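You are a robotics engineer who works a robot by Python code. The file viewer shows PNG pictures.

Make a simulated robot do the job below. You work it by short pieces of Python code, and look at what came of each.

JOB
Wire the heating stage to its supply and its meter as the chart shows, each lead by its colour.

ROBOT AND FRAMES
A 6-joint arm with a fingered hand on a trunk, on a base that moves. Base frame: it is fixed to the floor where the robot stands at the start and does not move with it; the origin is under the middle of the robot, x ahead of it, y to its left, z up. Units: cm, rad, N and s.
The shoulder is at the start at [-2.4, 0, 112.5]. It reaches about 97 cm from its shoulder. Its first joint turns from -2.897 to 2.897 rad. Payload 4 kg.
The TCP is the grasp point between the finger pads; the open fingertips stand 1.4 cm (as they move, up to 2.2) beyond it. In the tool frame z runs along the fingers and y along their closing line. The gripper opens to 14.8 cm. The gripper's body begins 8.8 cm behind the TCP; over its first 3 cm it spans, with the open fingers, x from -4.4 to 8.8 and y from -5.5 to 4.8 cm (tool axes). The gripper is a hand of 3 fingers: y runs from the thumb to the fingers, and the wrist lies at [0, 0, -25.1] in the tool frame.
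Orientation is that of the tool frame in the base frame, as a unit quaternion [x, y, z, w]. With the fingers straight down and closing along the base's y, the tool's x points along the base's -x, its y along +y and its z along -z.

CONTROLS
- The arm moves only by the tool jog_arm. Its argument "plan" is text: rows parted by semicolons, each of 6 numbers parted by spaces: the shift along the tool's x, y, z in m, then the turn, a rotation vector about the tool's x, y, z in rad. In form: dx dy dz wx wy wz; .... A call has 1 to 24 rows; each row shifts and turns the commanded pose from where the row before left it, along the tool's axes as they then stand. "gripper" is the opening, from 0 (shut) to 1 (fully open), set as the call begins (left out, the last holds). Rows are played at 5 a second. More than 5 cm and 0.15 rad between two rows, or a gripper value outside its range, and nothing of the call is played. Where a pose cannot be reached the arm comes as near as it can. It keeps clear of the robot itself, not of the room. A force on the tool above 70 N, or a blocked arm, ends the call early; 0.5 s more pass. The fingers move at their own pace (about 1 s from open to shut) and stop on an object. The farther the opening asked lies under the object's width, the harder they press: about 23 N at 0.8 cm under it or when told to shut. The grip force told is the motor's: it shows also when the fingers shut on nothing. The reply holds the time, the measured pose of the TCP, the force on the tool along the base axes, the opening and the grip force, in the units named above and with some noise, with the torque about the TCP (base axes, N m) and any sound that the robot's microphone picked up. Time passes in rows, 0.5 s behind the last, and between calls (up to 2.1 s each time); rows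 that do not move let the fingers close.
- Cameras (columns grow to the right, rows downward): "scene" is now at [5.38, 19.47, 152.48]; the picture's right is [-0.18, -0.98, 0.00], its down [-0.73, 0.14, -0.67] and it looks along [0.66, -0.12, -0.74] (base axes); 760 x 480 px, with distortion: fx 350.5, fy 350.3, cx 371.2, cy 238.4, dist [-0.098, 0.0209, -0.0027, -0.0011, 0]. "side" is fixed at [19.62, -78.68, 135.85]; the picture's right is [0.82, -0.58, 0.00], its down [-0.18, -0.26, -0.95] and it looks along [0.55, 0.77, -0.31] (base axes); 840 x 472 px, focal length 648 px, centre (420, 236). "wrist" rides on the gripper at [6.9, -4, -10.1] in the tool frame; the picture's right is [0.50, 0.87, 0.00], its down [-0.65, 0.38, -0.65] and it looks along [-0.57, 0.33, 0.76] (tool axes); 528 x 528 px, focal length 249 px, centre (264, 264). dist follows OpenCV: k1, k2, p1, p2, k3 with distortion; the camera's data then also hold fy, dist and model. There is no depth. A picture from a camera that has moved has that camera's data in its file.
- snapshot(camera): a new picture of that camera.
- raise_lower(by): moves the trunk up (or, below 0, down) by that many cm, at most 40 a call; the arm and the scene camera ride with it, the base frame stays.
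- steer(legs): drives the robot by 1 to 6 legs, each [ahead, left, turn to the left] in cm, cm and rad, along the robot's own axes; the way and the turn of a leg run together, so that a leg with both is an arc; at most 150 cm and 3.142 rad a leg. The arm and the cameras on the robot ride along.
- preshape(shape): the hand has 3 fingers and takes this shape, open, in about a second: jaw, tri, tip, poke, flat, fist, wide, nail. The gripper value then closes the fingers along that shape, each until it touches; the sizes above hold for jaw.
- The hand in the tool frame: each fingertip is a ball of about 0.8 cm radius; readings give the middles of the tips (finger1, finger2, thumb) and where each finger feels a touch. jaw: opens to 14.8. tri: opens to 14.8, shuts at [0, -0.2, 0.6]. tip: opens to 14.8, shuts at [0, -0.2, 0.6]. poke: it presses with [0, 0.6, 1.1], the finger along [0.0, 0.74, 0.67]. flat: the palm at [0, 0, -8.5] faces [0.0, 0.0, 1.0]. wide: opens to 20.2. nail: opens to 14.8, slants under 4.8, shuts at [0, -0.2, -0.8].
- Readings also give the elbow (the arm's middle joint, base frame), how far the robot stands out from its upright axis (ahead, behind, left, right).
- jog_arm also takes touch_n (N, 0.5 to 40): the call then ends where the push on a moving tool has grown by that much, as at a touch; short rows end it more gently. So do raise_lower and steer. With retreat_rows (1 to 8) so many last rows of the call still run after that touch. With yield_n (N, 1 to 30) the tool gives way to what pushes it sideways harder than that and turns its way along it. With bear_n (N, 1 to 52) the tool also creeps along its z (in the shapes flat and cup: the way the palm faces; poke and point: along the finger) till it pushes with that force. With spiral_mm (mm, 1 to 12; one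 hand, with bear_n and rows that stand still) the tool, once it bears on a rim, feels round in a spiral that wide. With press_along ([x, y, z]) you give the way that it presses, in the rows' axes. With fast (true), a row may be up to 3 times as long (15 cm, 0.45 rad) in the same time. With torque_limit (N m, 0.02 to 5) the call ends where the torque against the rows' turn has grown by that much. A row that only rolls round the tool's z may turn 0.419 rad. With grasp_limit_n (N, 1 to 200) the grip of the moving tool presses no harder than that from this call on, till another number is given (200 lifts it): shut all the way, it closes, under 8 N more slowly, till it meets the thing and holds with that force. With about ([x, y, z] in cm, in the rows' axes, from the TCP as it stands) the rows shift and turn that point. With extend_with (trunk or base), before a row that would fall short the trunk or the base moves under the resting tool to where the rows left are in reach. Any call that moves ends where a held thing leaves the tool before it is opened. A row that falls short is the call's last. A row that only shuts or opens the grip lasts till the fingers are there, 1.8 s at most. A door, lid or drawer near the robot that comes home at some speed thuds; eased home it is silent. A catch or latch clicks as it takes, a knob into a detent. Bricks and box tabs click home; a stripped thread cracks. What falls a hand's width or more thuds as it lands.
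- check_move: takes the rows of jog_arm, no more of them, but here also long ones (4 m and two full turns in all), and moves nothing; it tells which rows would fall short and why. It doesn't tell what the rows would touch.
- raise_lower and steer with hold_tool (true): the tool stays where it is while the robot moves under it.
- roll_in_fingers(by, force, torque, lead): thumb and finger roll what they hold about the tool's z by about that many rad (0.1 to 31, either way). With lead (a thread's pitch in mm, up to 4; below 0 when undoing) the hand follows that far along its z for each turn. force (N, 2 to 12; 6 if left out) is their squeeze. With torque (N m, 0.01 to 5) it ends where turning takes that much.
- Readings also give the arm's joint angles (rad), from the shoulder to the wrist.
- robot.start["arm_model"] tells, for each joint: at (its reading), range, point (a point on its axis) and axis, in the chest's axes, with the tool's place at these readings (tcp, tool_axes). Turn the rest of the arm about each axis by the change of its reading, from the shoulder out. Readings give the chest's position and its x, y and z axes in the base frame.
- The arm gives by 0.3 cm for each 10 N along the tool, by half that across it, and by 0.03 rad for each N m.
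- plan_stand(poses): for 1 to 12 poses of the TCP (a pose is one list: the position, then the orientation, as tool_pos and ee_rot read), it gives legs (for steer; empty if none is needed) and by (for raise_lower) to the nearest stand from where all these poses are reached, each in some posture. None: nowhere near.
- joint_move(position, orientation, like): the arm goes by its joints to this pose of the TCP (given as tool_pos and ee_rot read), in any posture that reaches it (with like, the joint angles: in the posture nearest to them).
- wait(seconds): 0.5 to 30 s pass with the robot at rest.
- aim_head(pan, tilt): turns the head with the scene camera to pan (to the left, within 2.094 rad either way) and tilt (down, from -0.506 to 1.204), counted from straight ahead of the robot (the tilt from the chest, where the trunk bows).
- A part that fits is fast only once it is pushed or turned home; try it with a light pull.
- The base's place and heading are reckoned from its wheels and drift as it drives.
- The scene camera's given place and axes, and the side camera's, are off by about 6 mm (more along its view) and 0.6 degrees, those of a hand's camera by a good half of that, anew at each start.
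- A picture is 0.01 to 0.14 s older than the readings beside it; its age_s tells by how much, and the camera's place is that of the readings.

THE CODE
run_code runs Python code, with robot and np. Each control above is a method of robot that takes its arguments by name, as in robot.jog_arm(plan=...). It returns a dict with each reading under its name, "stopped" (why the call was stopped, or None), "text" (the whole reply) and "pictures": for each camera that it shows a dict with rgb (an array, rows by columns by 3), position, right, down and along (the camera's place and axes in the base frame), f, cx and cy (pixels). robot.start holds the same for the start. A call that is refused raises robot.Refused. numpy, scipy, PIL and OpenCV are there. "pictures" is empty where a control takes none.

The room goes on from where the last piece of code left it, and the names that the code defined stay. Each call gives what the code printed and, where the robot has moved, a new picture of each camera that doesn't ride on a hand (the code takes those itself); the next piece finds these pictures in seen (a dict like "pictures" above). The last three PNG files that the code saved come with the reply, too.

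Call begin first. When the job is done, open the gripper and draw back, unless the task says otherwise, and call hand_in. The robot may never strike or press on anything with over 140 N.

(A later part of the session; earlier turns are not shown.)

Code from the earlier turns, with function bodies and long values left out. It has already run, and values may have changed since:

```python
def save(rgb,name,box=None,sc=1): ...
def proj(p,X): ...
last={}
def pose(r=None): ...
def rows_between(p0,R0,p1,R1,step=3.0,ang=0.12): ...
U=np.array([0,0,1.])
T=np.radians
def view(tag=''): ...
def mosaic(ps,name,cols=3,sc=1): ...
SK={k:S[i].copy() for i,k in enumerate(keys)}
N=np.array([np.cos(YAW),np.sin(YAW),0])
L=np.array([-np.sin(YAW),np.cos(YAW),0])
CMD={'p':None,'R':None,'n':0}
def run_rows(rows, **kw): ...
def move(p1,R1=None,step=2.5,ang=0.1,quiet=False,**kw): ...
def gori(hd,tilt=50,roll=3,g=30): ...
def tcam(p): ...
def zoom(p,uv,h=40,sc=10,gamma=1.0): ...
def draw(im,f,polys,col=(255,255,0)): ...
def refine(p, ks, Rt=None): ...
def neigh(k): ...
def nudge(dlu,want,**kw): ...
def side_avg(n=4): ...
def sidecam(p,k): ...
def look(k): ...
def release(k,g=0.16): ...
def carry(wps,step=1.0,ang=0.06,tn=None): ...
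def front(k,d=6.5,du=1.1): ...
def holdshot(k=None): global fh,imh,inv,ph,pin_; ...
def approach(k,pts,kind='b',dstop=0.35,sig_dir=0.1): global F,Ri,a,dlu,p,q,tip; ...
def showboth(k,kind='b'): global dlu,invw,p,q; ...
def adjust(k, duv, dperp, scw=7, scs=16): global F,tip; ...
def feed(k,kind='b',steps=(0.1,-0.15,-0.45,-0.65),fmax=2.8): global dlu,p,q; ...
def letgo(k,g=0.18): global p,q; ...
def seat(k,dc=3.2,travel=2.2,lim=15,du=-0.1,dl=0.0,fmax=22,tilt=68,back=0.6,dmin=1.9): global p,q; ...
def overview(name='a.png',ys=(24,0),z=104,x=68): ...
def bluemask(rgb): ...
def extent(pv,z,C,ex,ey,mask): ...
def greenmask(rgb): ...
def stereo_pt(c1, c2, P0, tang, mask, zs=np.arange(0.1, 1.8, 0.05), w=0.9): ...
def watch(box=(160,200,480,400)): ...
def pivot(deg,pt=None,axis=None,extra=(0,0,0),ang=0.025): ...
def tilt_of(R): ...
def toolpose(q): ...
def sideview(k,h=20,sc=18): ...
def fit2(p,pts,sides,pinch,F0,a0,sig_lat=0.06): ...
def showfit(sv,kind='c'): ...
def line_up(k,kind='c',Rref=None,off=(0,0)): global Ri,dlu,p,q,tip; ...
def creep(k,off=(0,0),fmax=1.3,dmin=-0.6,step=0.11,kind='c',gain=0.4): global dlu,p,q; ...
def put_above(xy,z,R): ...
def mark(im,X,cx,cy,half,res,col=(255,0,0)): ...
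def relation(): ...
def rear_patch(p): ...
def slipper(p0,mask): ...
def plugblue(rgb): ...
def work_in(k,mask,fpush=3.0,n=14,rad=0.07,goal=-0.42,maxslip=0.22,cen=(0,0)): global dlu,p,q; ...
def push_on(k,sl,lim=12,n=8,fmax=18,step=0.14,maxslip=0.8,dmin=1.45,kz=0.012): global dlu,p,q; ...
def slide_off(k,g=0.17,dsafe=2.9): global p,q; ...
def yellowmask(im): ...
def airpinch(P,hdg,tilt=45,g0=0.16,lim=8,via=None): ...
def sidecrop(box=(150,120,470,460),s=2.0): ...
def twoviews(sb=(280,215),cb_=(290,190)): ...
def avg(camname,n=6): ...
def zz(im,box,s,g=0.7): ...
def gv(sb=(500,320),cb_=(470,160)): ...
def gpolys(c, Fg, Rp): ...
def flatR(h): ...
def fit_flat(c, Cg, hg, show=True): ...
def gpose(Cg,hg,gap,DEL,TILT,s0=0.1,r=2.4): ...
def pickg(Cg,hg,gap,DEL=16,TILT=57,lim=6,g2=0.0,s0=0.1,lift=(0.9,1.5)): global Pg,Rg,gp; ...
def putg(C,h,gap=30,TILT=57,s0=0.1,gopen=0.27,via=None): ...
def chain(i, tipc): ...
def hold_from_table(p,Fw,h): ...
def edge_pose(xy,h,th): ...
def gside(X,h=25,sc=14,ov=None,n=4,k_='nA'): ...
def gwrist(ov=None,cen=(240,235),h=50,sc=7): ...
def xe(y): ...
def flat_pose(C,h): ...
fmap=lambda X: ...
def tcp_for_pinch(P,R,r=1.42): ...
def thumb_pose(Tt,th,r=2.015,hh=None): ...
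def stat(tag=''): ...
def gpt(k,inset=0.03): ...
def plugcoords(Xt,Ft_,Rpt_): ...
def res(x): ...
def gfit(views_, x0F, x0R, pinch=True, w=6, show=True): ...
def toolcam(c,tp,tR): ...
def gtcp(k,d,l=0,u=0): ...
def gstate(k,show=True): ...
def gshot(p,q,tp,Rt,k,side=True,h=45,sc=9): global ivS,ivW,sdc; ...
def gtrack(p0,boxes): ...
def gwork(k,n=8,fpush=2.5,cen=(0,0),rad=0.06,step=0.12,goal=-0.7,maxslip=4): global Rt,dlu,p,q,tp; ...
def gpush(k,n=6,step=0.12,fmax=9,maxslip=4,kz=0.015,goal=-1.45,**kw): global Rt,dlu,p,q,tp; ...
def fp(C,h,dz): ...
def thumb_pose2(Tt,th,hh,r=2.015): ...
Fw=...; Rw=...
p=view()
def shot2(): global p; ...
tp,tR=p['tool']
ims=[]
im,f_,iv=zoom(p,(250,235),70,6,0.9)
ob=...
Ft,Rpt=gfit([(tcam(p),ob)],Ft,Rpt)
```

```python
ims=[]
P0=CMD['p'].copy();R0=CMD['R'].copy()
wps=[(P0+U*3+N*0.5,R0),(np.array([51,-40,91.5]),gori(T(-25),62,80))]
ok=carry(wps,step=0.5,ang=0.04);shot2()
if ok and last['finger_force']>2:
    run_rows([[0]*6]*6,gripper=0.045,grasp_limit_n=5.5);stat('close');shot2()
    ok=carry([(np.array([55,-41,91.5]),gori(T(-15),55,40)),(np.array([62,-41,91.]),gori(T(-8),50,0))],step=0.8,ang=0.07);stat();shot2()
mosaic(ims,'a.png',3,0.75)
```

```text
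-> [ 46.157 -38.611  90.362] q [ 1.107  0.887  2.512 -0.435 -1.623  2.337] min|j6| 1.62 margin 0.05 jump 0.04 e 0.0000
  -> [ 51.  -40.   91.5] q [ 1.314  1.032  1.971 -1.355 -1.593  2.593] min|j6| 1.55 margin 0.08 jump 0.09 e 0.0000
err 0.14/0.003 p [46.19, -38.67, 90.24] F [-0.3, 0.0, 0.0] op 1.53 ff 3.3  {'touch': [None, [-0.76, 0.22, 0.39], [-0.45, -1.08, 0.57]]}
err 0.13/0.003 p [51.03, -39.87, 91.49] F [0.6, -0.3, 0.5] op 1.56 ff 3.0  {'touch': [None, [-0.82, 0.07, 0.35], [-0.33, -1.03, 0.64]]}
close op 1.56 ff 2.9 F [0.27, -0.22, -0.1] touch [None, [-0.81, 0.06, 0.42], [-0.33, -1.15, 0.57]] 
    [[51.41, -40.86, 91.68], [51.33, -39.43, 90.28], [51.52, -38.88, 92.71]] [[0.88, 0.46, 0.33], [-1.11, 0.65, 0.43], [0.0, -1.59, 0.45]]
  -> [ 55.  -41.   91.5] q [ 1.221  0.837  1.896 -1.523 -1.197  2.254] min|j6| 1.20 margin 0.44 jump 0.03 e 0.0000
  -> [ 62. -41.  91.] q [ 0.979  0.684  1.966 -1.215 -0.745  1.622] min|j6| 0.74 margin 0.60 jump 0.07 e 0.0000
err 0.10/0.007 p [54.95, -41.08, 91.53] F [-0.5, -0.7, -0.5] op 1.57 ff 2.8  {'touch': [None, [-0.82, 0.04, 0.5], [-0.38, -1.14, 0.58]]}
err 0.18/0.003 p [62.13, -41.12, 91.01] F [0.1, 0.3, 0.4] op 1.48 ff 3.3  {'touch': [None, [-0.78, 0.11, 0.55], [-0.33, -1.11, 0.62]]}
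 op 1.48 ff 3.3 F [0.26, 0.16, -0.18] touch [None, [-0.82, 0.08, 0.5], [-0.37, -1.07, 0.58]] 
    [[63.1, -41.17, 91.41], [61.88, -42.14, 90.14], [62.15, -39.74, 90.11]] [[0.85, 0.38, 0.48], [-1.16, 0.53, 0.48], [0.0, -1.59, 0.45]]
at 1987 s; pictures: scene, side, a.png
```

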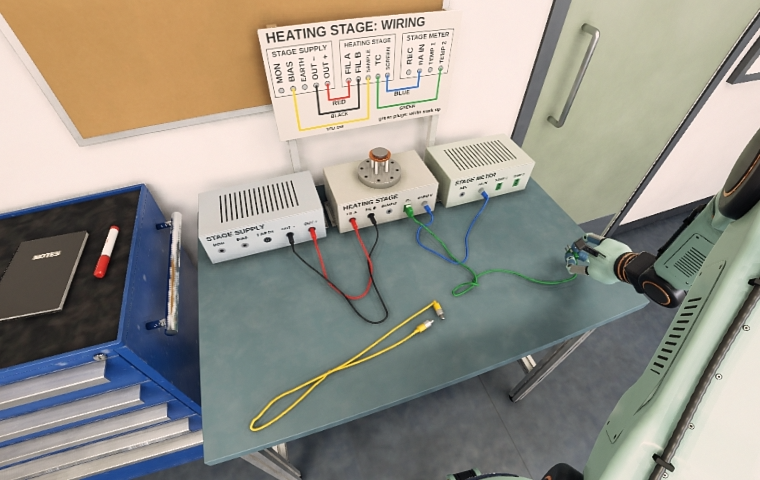

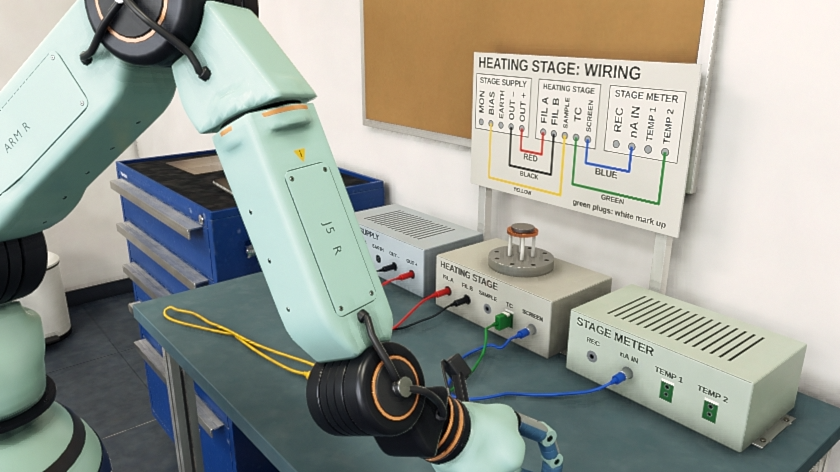

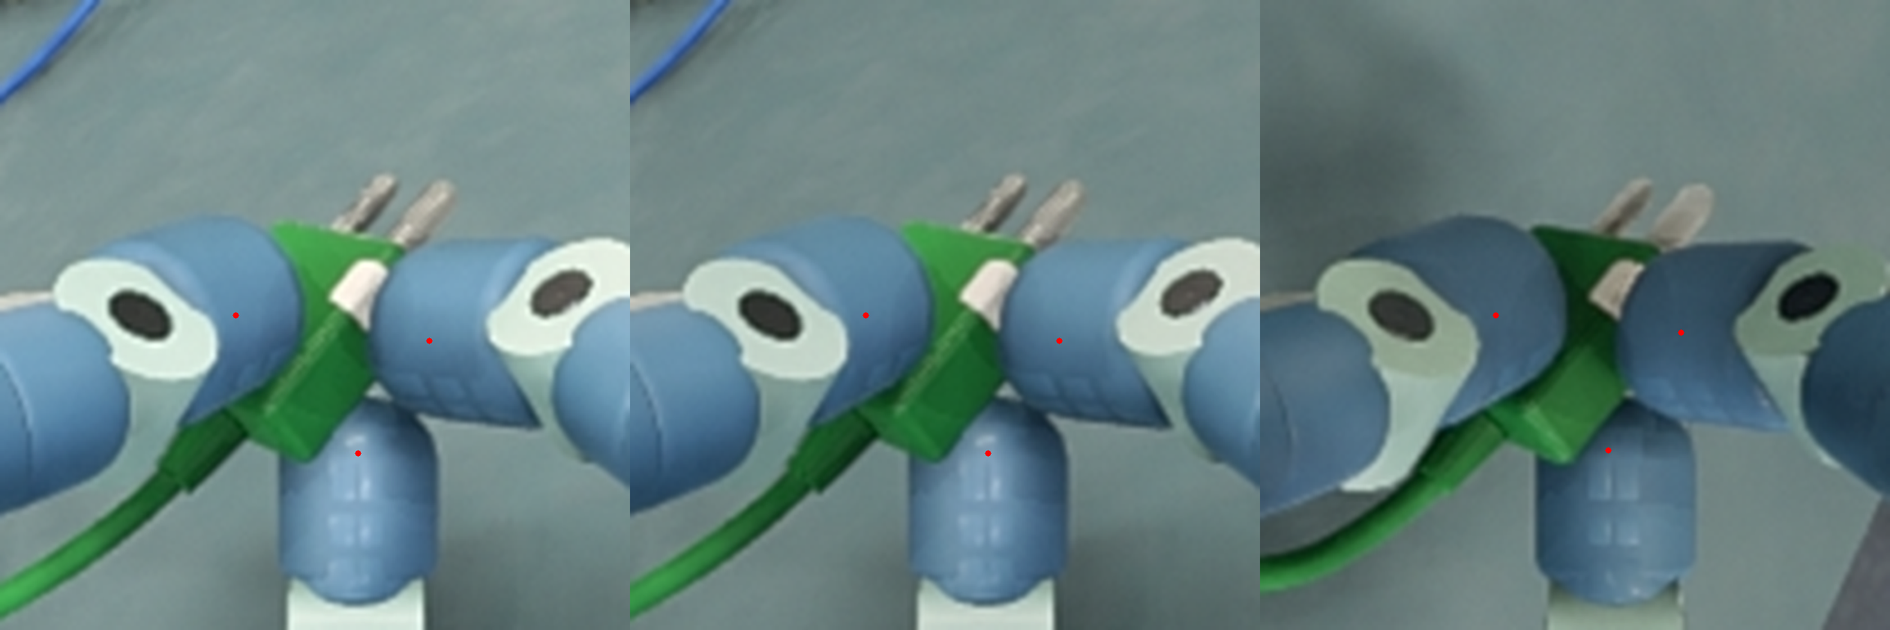

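```python
k='T2'
ok=carry([(SK[k]-N*14+U*2.5,gori(T(-20),48,0)),(SK[k]-N*9+U*2.0+L*1,gori(T(-28),48,0))],step=0.9,ang=0.06);stat()
p=view();q,tp,Rt,used=refine(p,neigh(k));print(used,tp-pose()[0])
sd=sidecam(avg('side',5),k)
imS,fS,ivS=zoom(sd,proj(sd,tp+Rt@Ft),30,14,0.8)
im,f_,iv=zoom(p,(255,235),60,7,0.8)
mosaic([im,imS],'a.png',2)
```

```text
-> [ 77.098 -43.175  91.469] q [ 0.719  0.792  1.585 -1.137 -0.364  1.973] min|j6| 0.36 margin 0.63 jump 0.05 e 0.0000
  -> [ 82.009 -41.804  90.969] q [ 0.603  0.84   1.475 -0.825 -0.181  1.847] min|j6| 0.18 margin 1.00 jump 0.10 e 0.0000
err 0.14/0.003 p [77.14, -43.3, 91.42] F [-0.1, 0.5, -0.7] op 1.29 ff 3.2  {'touch': [None, [-0.78, 0.16, 0.45], [-0.34, -1.02, 0.55]]}
err 0.07/0.004 p [81.98, -41.74, 90.98] F [0.0, 0.1, 0.7] op 1.28 ff 3.4  {'touch': [None, [-0.79, 0.19, 0.5], [-0.25, -0.95, 0.54]]}
 op 1.28 ff 2.9 F [0.37, -0.02, -0.21] touch [None, [-0.81, 0.11, 0.53], [-0.33, -0.94, 0.59]] 
    [[82.9, -42.1, 91.33], [81.48, -42.62, 90.16], [82.48, -40.55, 90.06]] [[0.85, 0.38, 0.48], [-1.05, 0.58, 0.52], [-0.02, -1.48, 0.52]]
['T2'] [-0.025  0.017 -0.083]
at 1993 s; pictures: scene, side, a.png
```

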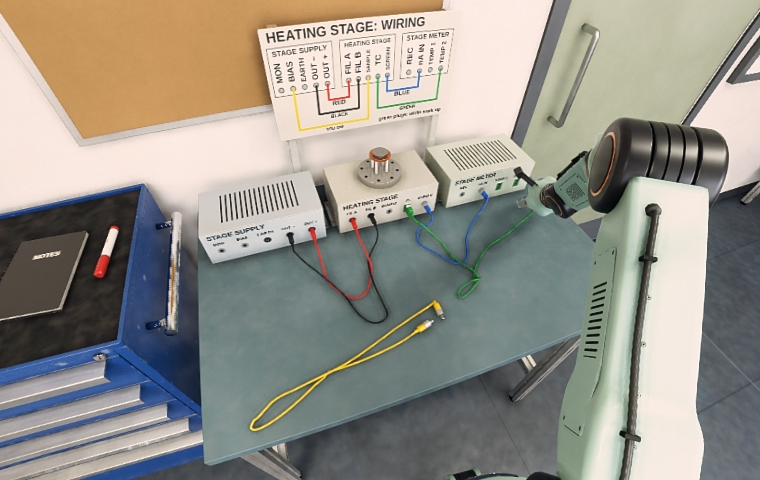

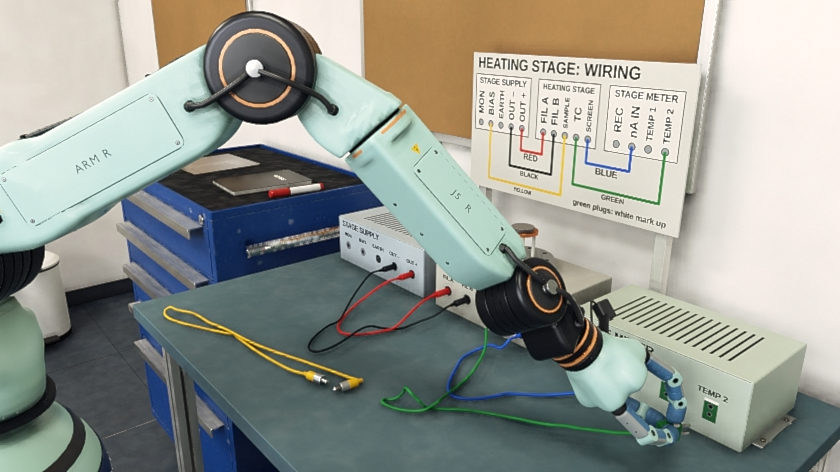

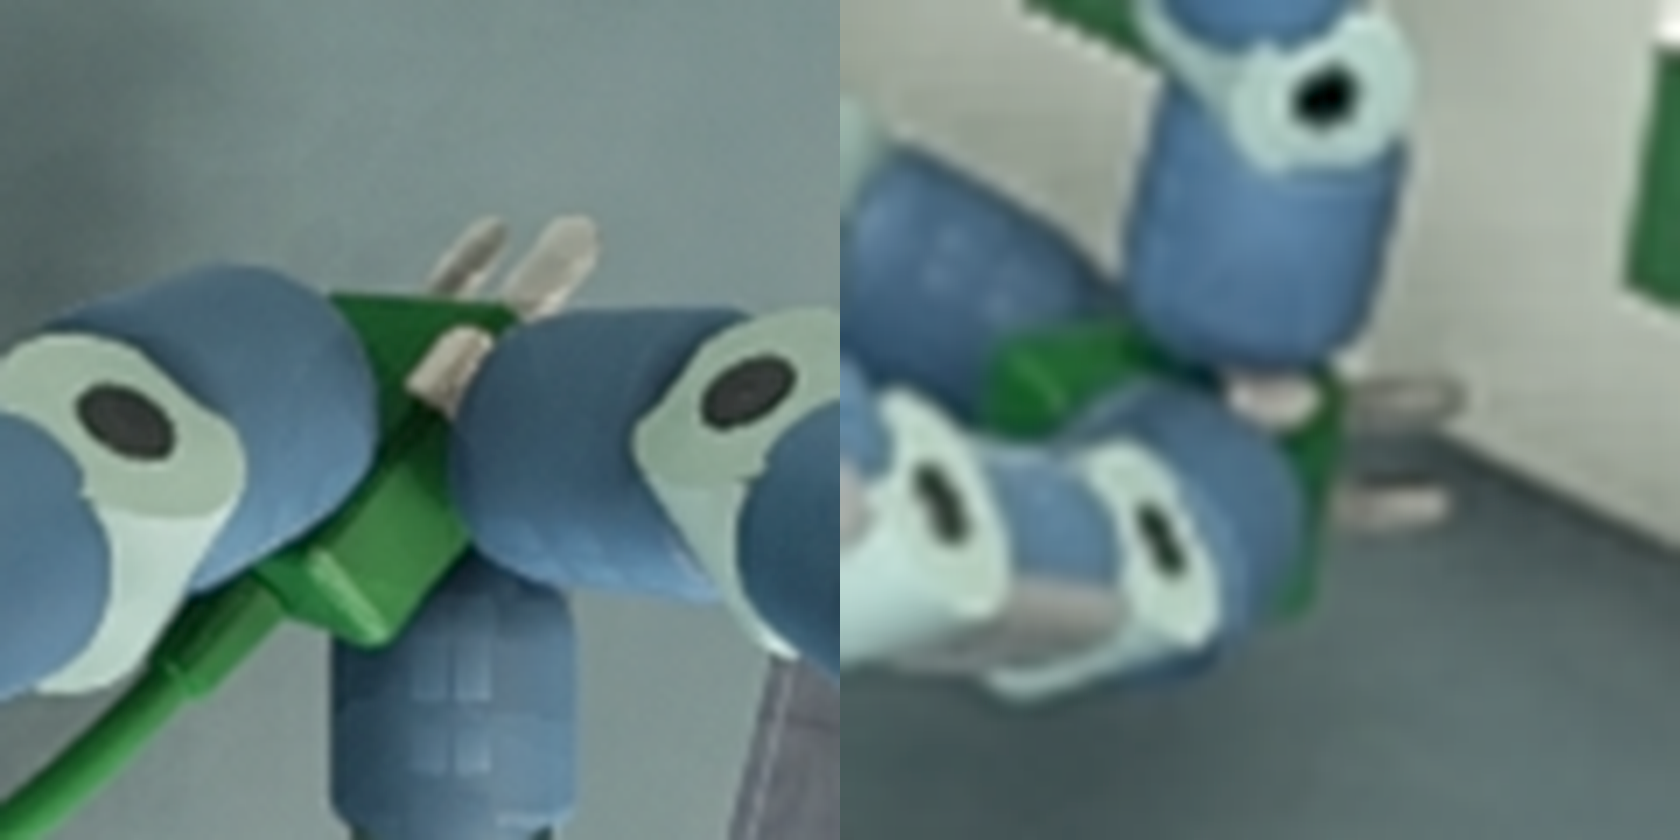

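```python
ob={k_:iv(v) for k_,v in {'FM-':(503,310),'RM-':(312,555),'RM+':(376,645),'big':(588,221),'small':(502,218),'sl':(178,680)}.items()}
obS={k_:ivS(v) for k_,v in {'big':(625,397),'small':(612,503),'FL+':(465,612),'RM-':(157,352)}.items()}
Ft,Rpt=gfit([(tcam(p),ob),(toolcam(sd,tp,Rt),obS)],Ft,Rpt)
draw(im,f_,gpolys(tcam(p),Ft,Rpt));draw(imS,fS,gpolys(sd,tp+Rt@Ft,Rt@Rpt))
mosaic([im,imS],'b.png',2,0.7)
ok=carry([gtcp(k,4,0.0,0.3),gtcp(k,1.5)],step=0.5,ang=0.03,tn=3)
if ok:
    p,q,tp,Rt,dlu=gstate(k);nudge(dlu,[0.5,0,0])
    p,q,tp,Rt,dlu=gstate(k)
    mosaic(gshot(p,q,tp,Rt,k),'a.png',2)
```

```text
F [ 0.13 -0.15  2.57] axis [0.62 0.3  0.73] mark [ 0.61  0.4  -0.68] res [ 0.4 -0.5 -1.1  0.6  0.8  0.1 -0.4  0.9 -0.4  0.7  1.2 -2.2 -0.8 -0.6 -1.1 -0.4  0.3  0.3 -0.1 -0.1 -0.8]
    from rear 1.76 from mark -0.88 n -0.03
    from rear 0.67 from mark 0.23 n 1.08
    from rear 0.70 from mark 0.43 n -1.22
   rel pitch 43.3 rel yaw -3.0 rel roll 2.3
  -> [ 83.774 -42.699  91.001] q [ 0.725  0.977  1.177 -1.837 -0.583  2.418] min|j6| 0.22 margin 0.58 jump 0.21 e 0.0000
  -> [ 86.267 -42.512  90.701] q [ 0.698  1.03   1.065 -1.918 -0.579  2.532] min|j6| 0.58 margin 0.47 jump 0.06 e 0.0000
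err 0.07/0.005 p [83.75, -42.68, 90.94] F [-0.7, 0.0, -0.8] op 1.26 ff 3.1  {'touch': [None, [-0.81, 0.22, 0.52], [-0.3, -1.0, 0.58]]}
err 0.07/0.004 p [86.29, -42.45, 90.7] F [0.4, 0.1, -0.5] op 1.26 ff 2.7  {'touch': [None, [-0.77, 0.25, 0.51], [-0.33, -1.07, 0.57]]}
['T1', 'T2'] d,l,u [ 1.46  0.11 -0.  ] F [-0.1 -0.4 -0.2] ff 2.6
['T1'] d,l,u [ 0.47 -0.05 -0.09] F [ 0.1  0.6 -0.2] ff 3.1
at 2001 s; pictures: scene, side, b.png, a.png
```

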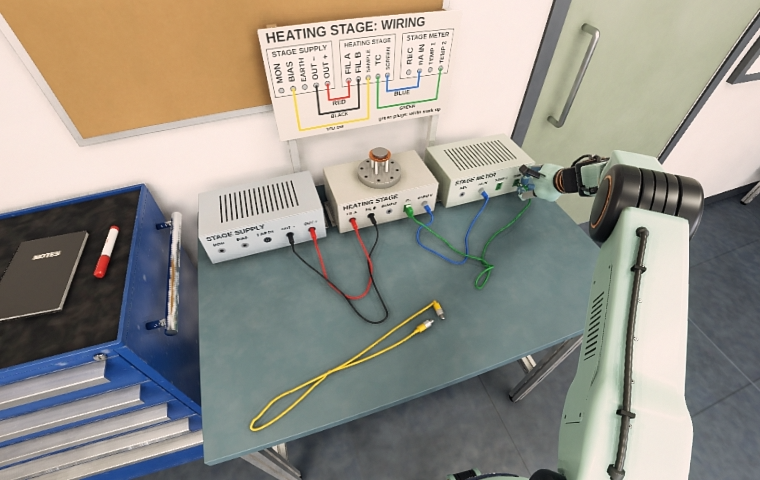

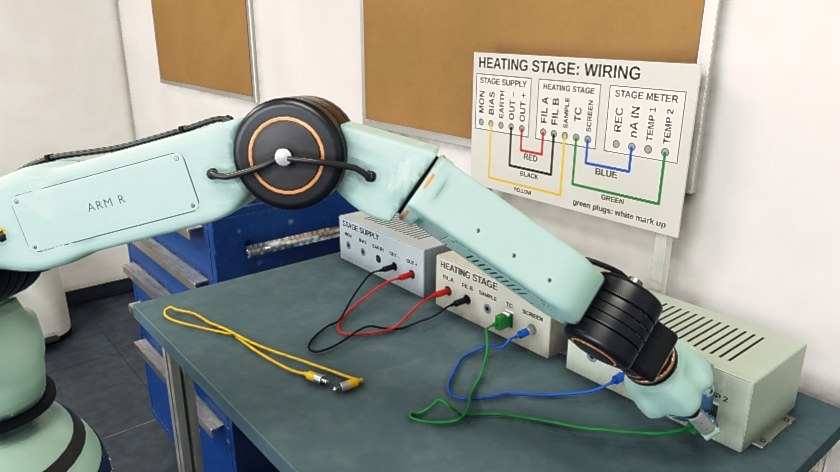

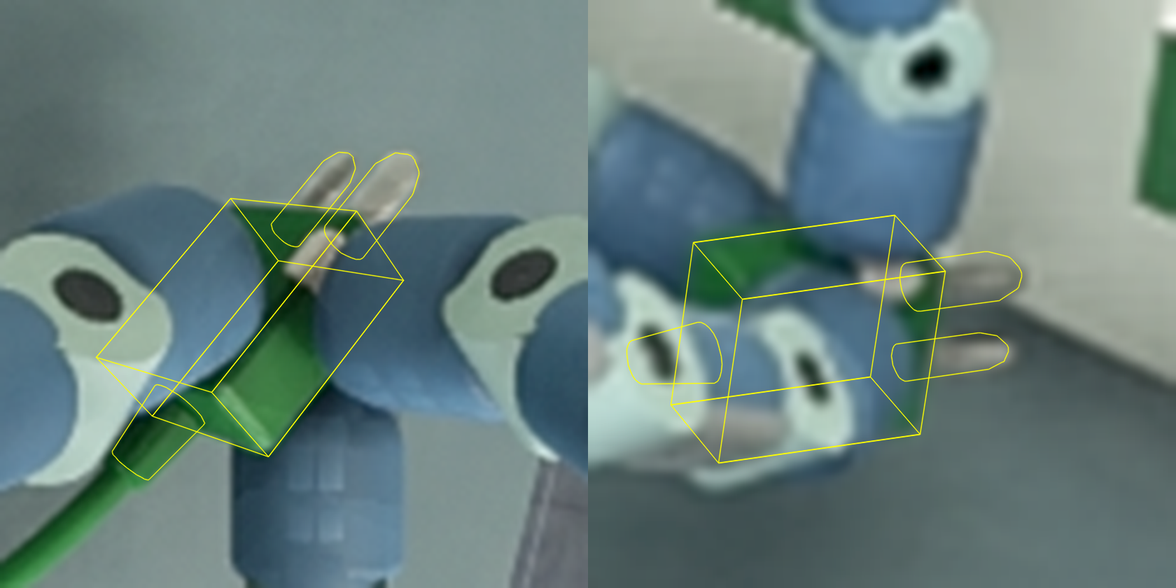

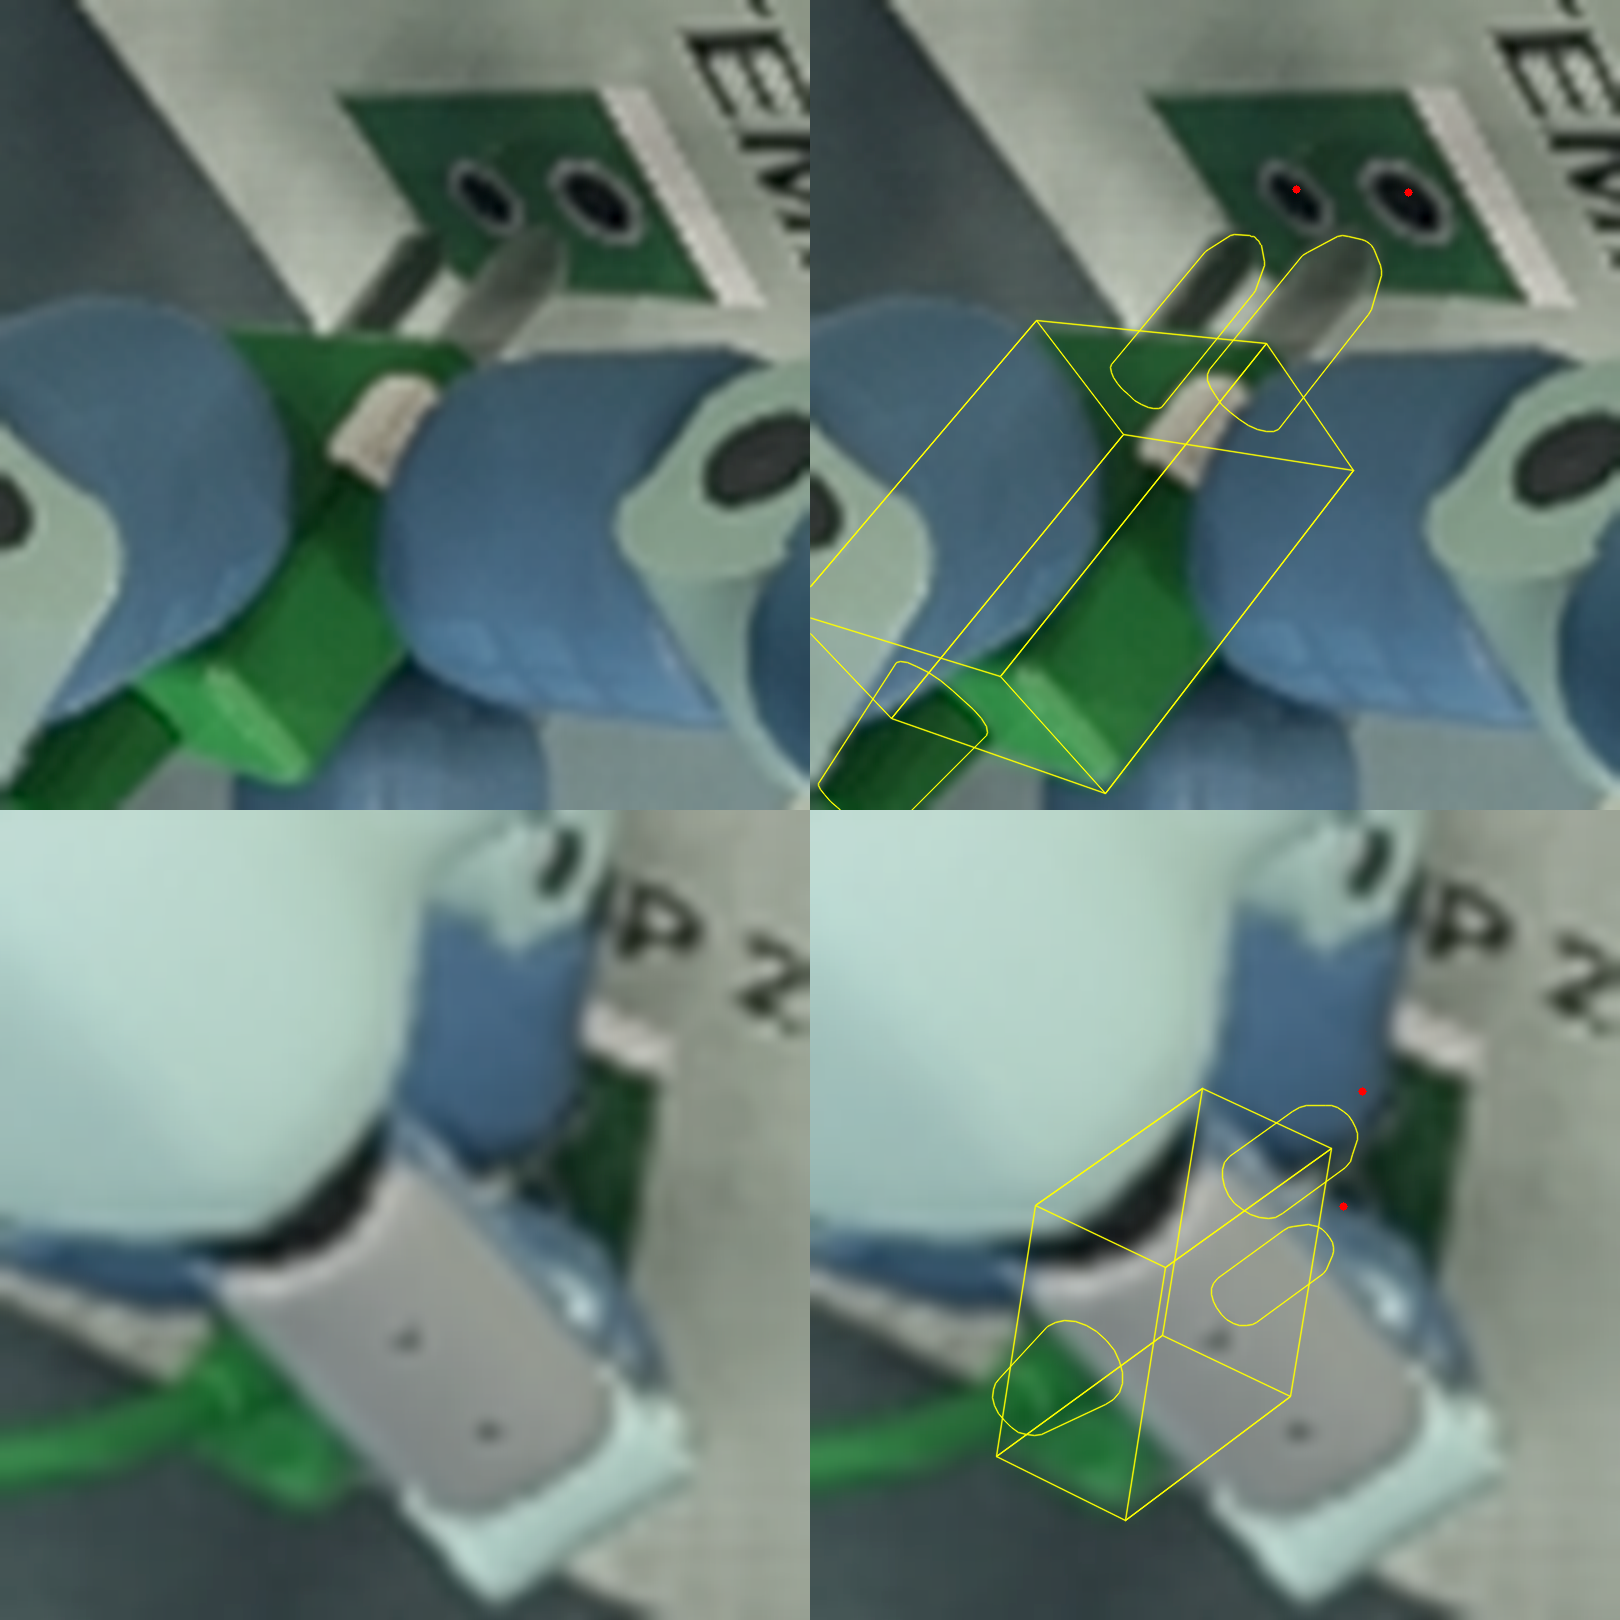

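```python
gwork(k,n=8,cen=(-0.06,0.06),fpush=2.0,step=0.13,maxslip=2.5)
```

```text
['T1'] d,l,u [ 0.42 -0.07 -0.  ] F [-0.1  0.4 -0.2] ff 2.8
    slip px [[0.0, 0.0]] 
['T1'] d,l,u [ 0.26 -0.11 -0.09] F [-0.2  0.2 -0.6] ff 2.9
    slip px [[0.25, 0.0]] 
['T1'] d,l,u [ 0.12 -0.11  0.12] F [-0.3  0.2  0. ] ff 2.9
    slip px [[0.0, 0.0]] 
['T1'] d,l,u [-0.01 -0.04  0.12] F [-0.   0.1 -0.4] ff 2.9
    slip px [[0.0, 0.0]] 
['T1'] d,l,u [-0.09 -0.07  0.09] F [-0.4  0.1 -0.4] ff 3.1
    slip px [[0.25, 0.0]] 
['T1'] d,l,u [-0.24 -0.04  0.  ] F [-2.   0.1  0.4] ff 3.2
    slip px [[-0.25, 0.5]] 
['T1'] d,l,u [-0.28 -0.07  0.03] F [-1.7 -0.1  0.5] ff 2.9
    slip px [[-0.25, 0.5]] 
['T1'] d,l,u [-0.25 -0.06  0.09] F [-1.3  0.   0.3] ff 3.3
    slip px [[-1.25, 0.25]]
at 2009 s; pictures: scene, side, a.png
```

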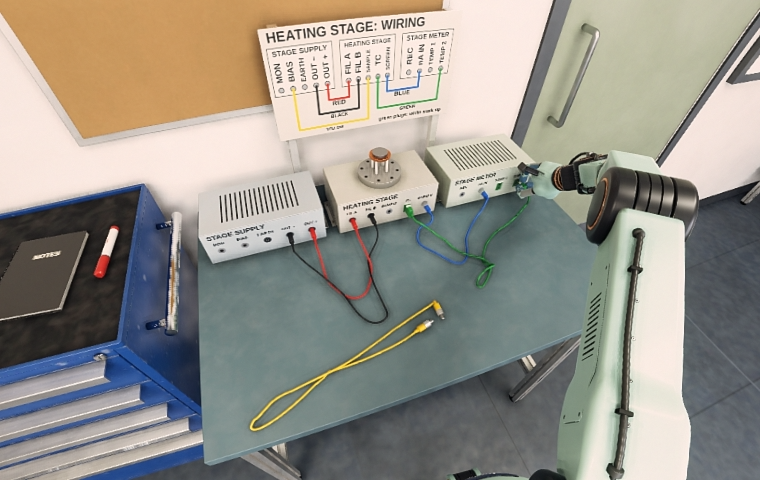

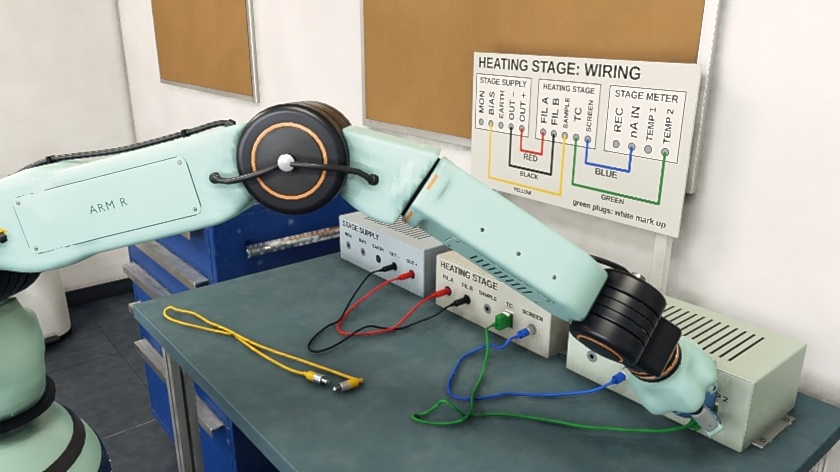

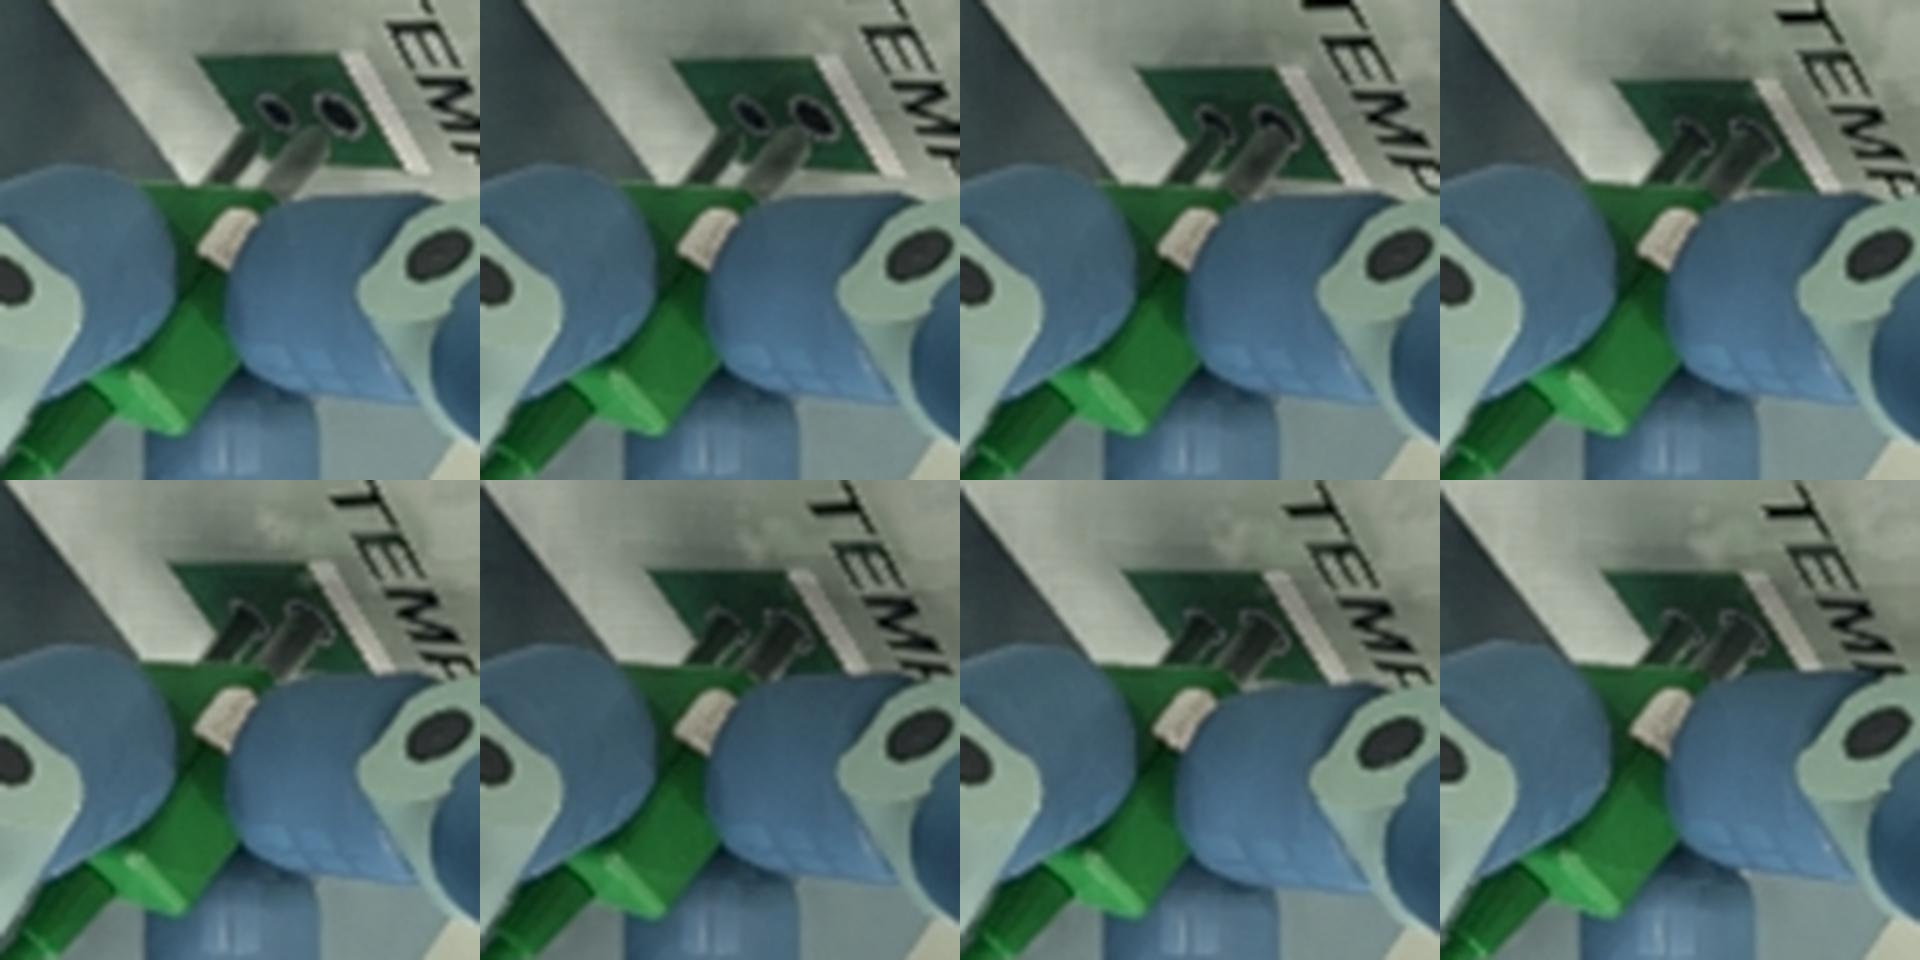

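```python
pa=p
run_rows([[0]*6]*4,gripper=0.001,grasp_limit_n=6.5)
p,q,tp,Rt,dlu=gstate(k);print(last['fingertips'],last.get('touch'))
mosaic([zoom(x,(262,235),48,8,0.8)[0] for x in (pa,p)],'a.png',2)
```

```text
['T1'] d,l,u [-0.25 -0.06  0.1 ] F [-0.9  0.   0.3] ff 2.9
[[0.84, 0.4, 0.45], [-1.08, 0.58, 0.58], [-0.04, -1.58, 0.61]] [None, [-0.76, 0.08, 0.61], [-0.35, -1.1, 0.56]]
at 2011 s; pictures: scene, side, a.png
```

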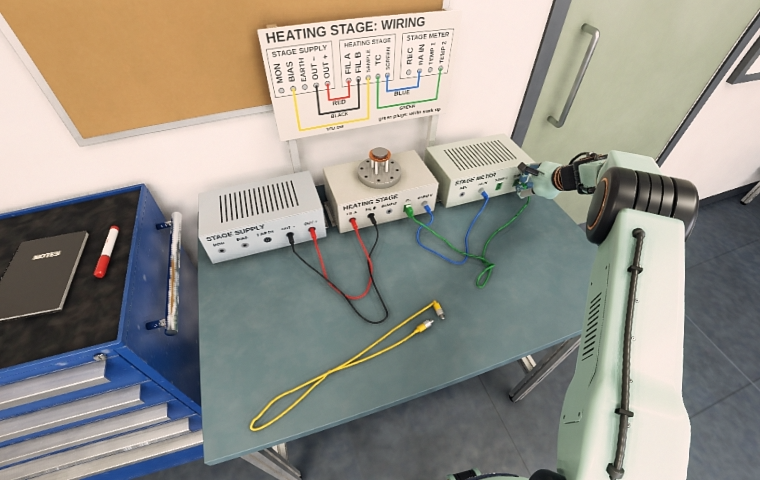

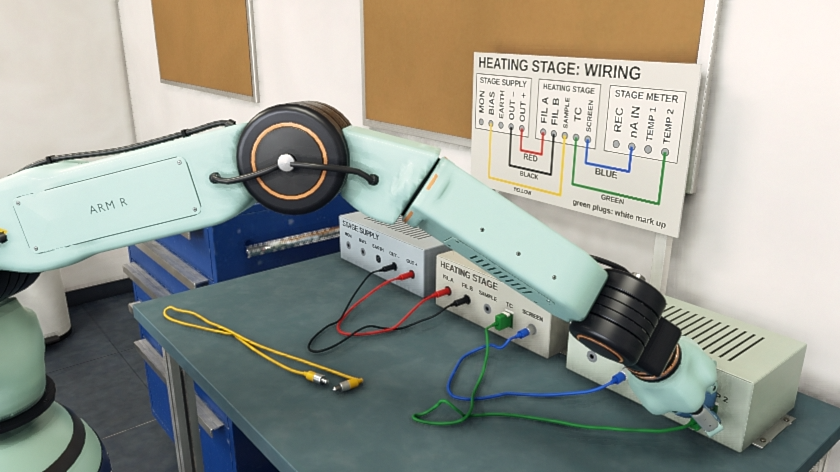

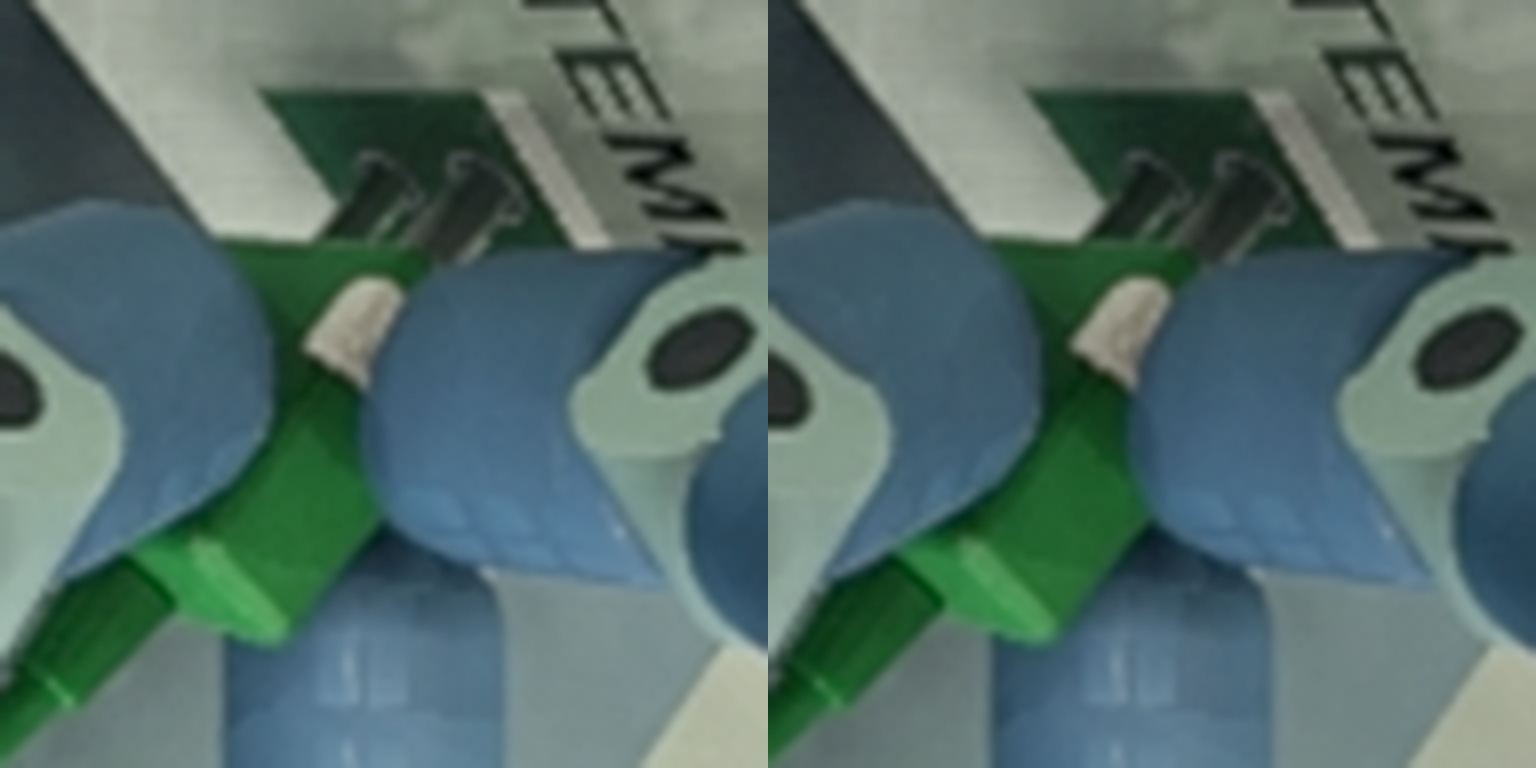

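```python
gpush(k,n=6,fmax=6.5,maxslip=3,step=0.1,kz=0.008,grasp_limit_n=9)
```

```text
d,l,u [-0.29 -0.08  0.11] F [-1.9  0.4  0. ] ff 4.0 slip px [[0.25, 0.75]]  [None, [-0.81, 0.08, 0.47], [-0.38, -1.02, 0.53]]
d,l,u [-0.42 -0.12  0.15] F [-3.   0.1  0.6] ff 7.7 slip px [[-0.5, 1.25]]  [[0.62, -0.06, 1.22], [-0.72, 0.19, 0.36], [-0.27, -0.94, 0.58]]
d,l,u [-0.47 -0.14  0.27] F [-4.3  1.   1.4] ff 8.7 slip px [[-0.75, 1.75]]  [[0.49, -0.27, 1.06], [-0.79, 0.08, 0.41], [-0.28, -1.04, 0.61]]
d,l,u [-0.52 -0.13  0.28] F [-5.6  0.4  3.6] ff 9.3 slip px [[-1.0, 2.0]]  [[0.49, -0.24, 1.09], [-0.77, 0.08, 0.4], [-0.26, -0.94, 0.67]]
d,l,u [-0.72 -0.13  0.33] F [-4.9  0.9  2.6] ff 9.1 slip px [[-0.5, 2.25]]  [[0.43, -0.15, 1.01], [-0.78, 0.1, 0.4], [-0.32, -1.05, 0.57]]
d,l,u [-0.72 -0.12  0.32] F [-4.6  0.3  3.1] ff 8.5 slip px [[-0.5, 2.25]]  [[0.45, -0.17, 0.94], [-0.81, 0.05, 0.42], [-0.36, -0.95, 0.62]]
at 2014 s; pictures: scene, side, a.png
```

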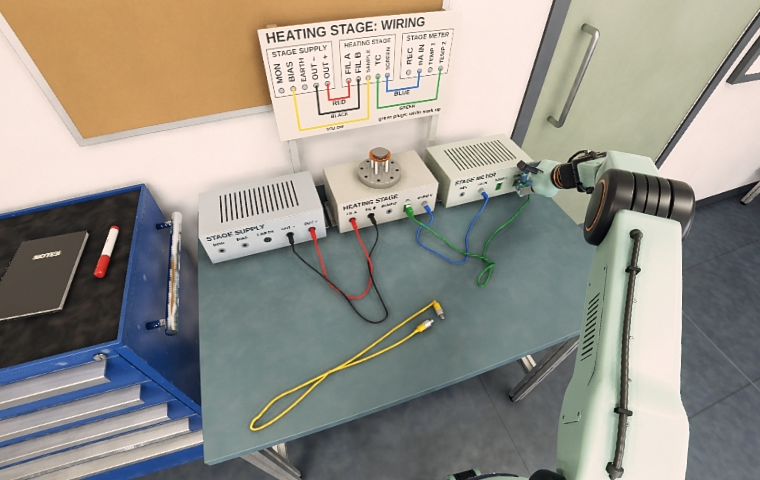

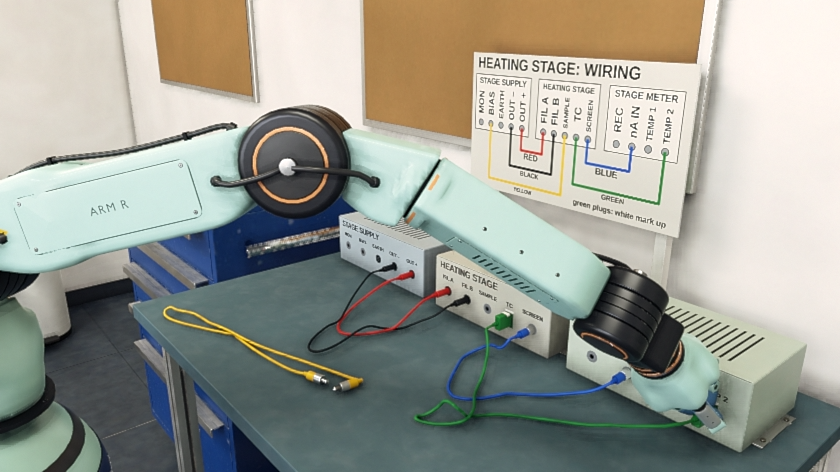

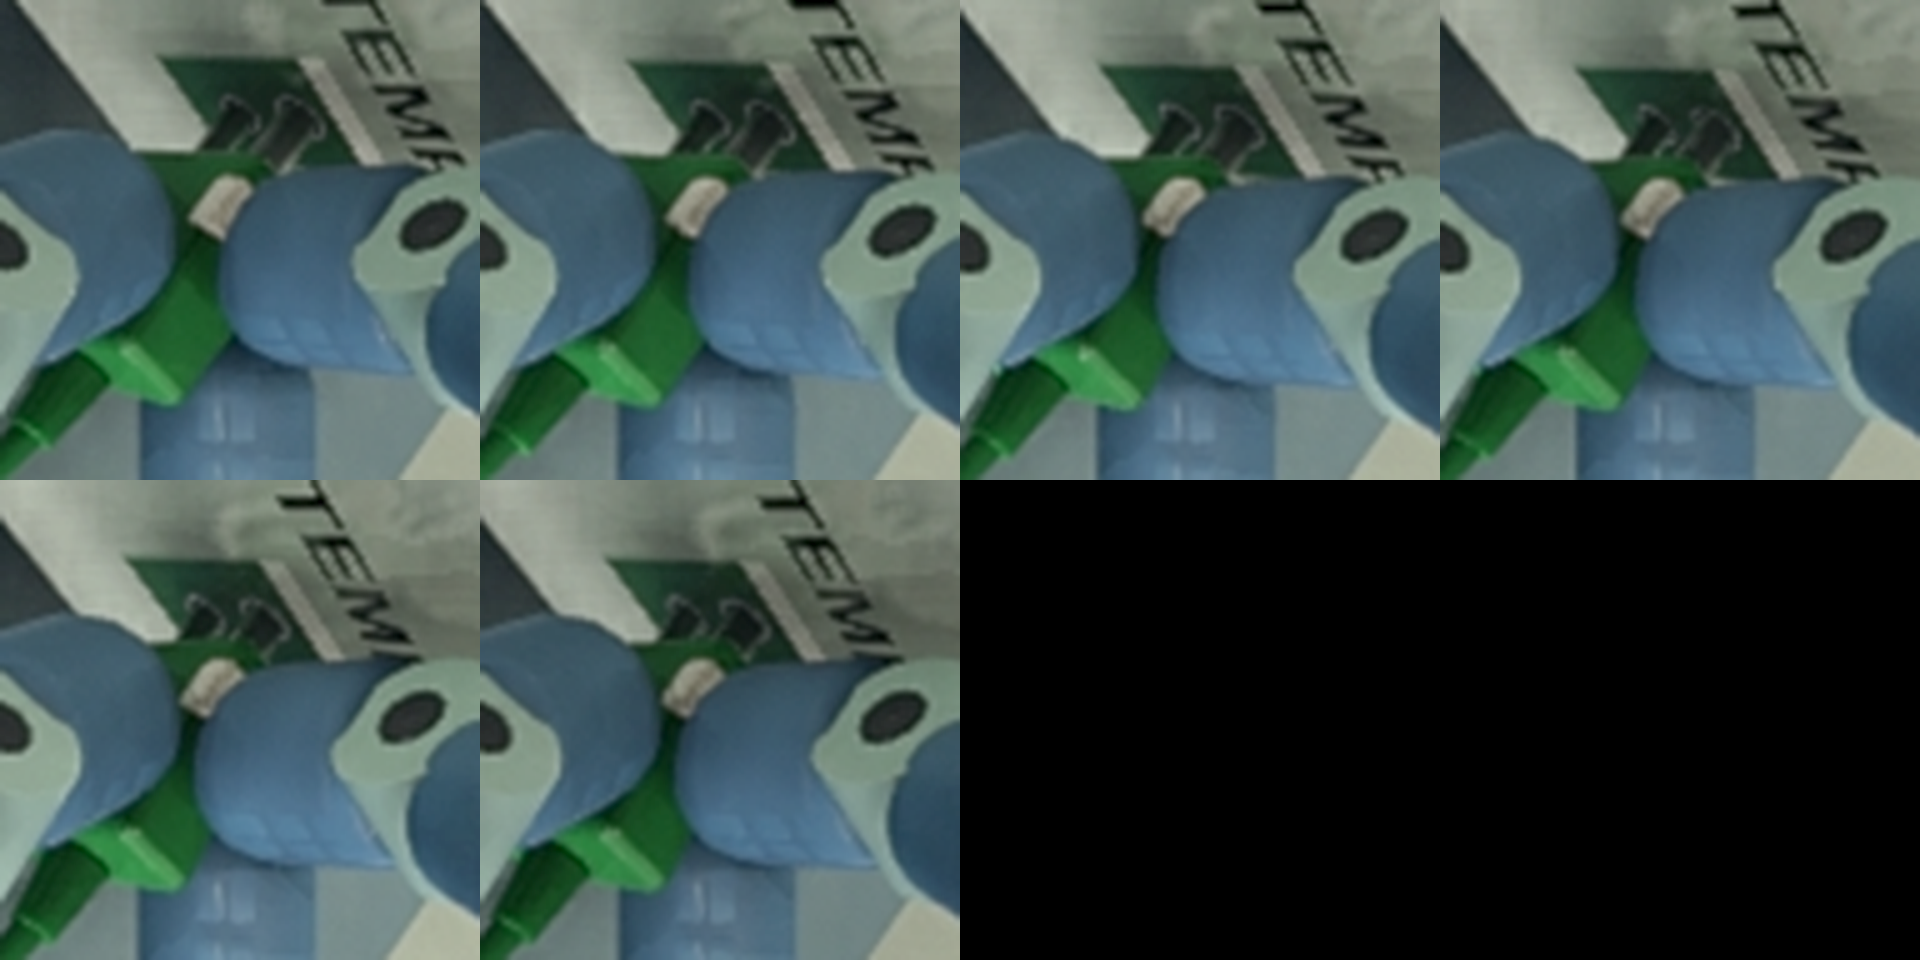

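```python
sn=gpush(k,n=8,fmax=12,maxslip=3,goal=-1.7,step=0.14,kz=0.008,grasp_limit_n=10);print(sn)
```

```text
d,l,u [-0.83 -0.04  0.29] F [-5.2  0.5  1.4] ff 10.4 slip px [[-0.25, 0.25]]  [[0.47, -0.22, 1.05], [-0.84, 0.12, 0.43], [-0.36, -0.96, 0.48]]
d,l,u [-0.89 -0.05  0.31] F [-8.6  0.4  2.3] ff 9.9 slip px [[-0.75, 0.75]]  [[0.42, -0.23, 0.99], [-0.81, 0.15, 0.48], [-0.27, -0.99, 0.5]]
d,l,u [-0.9  -0.06  0.35] F [-10.    0.5   1.7] ff 10.1 slip px [[-1.0, 1.0]]  [[0.45, -0.19, 1.01], [-0.82, 0.06, 0.47], [-0.31, -1.01, 0.54]]
d,l,u [-0.93 -0.09  0.42] F [-13.1   2.5   2.2] ff 10.3 slip px [[-2.25, 1.5]]  [[0.38, -0.3, 0.97], [-0.91, 0.14, 0.46], [-0.23, -0.99, 0.61]]
False
at 2016 s; pictures: scene, side, a.png
```

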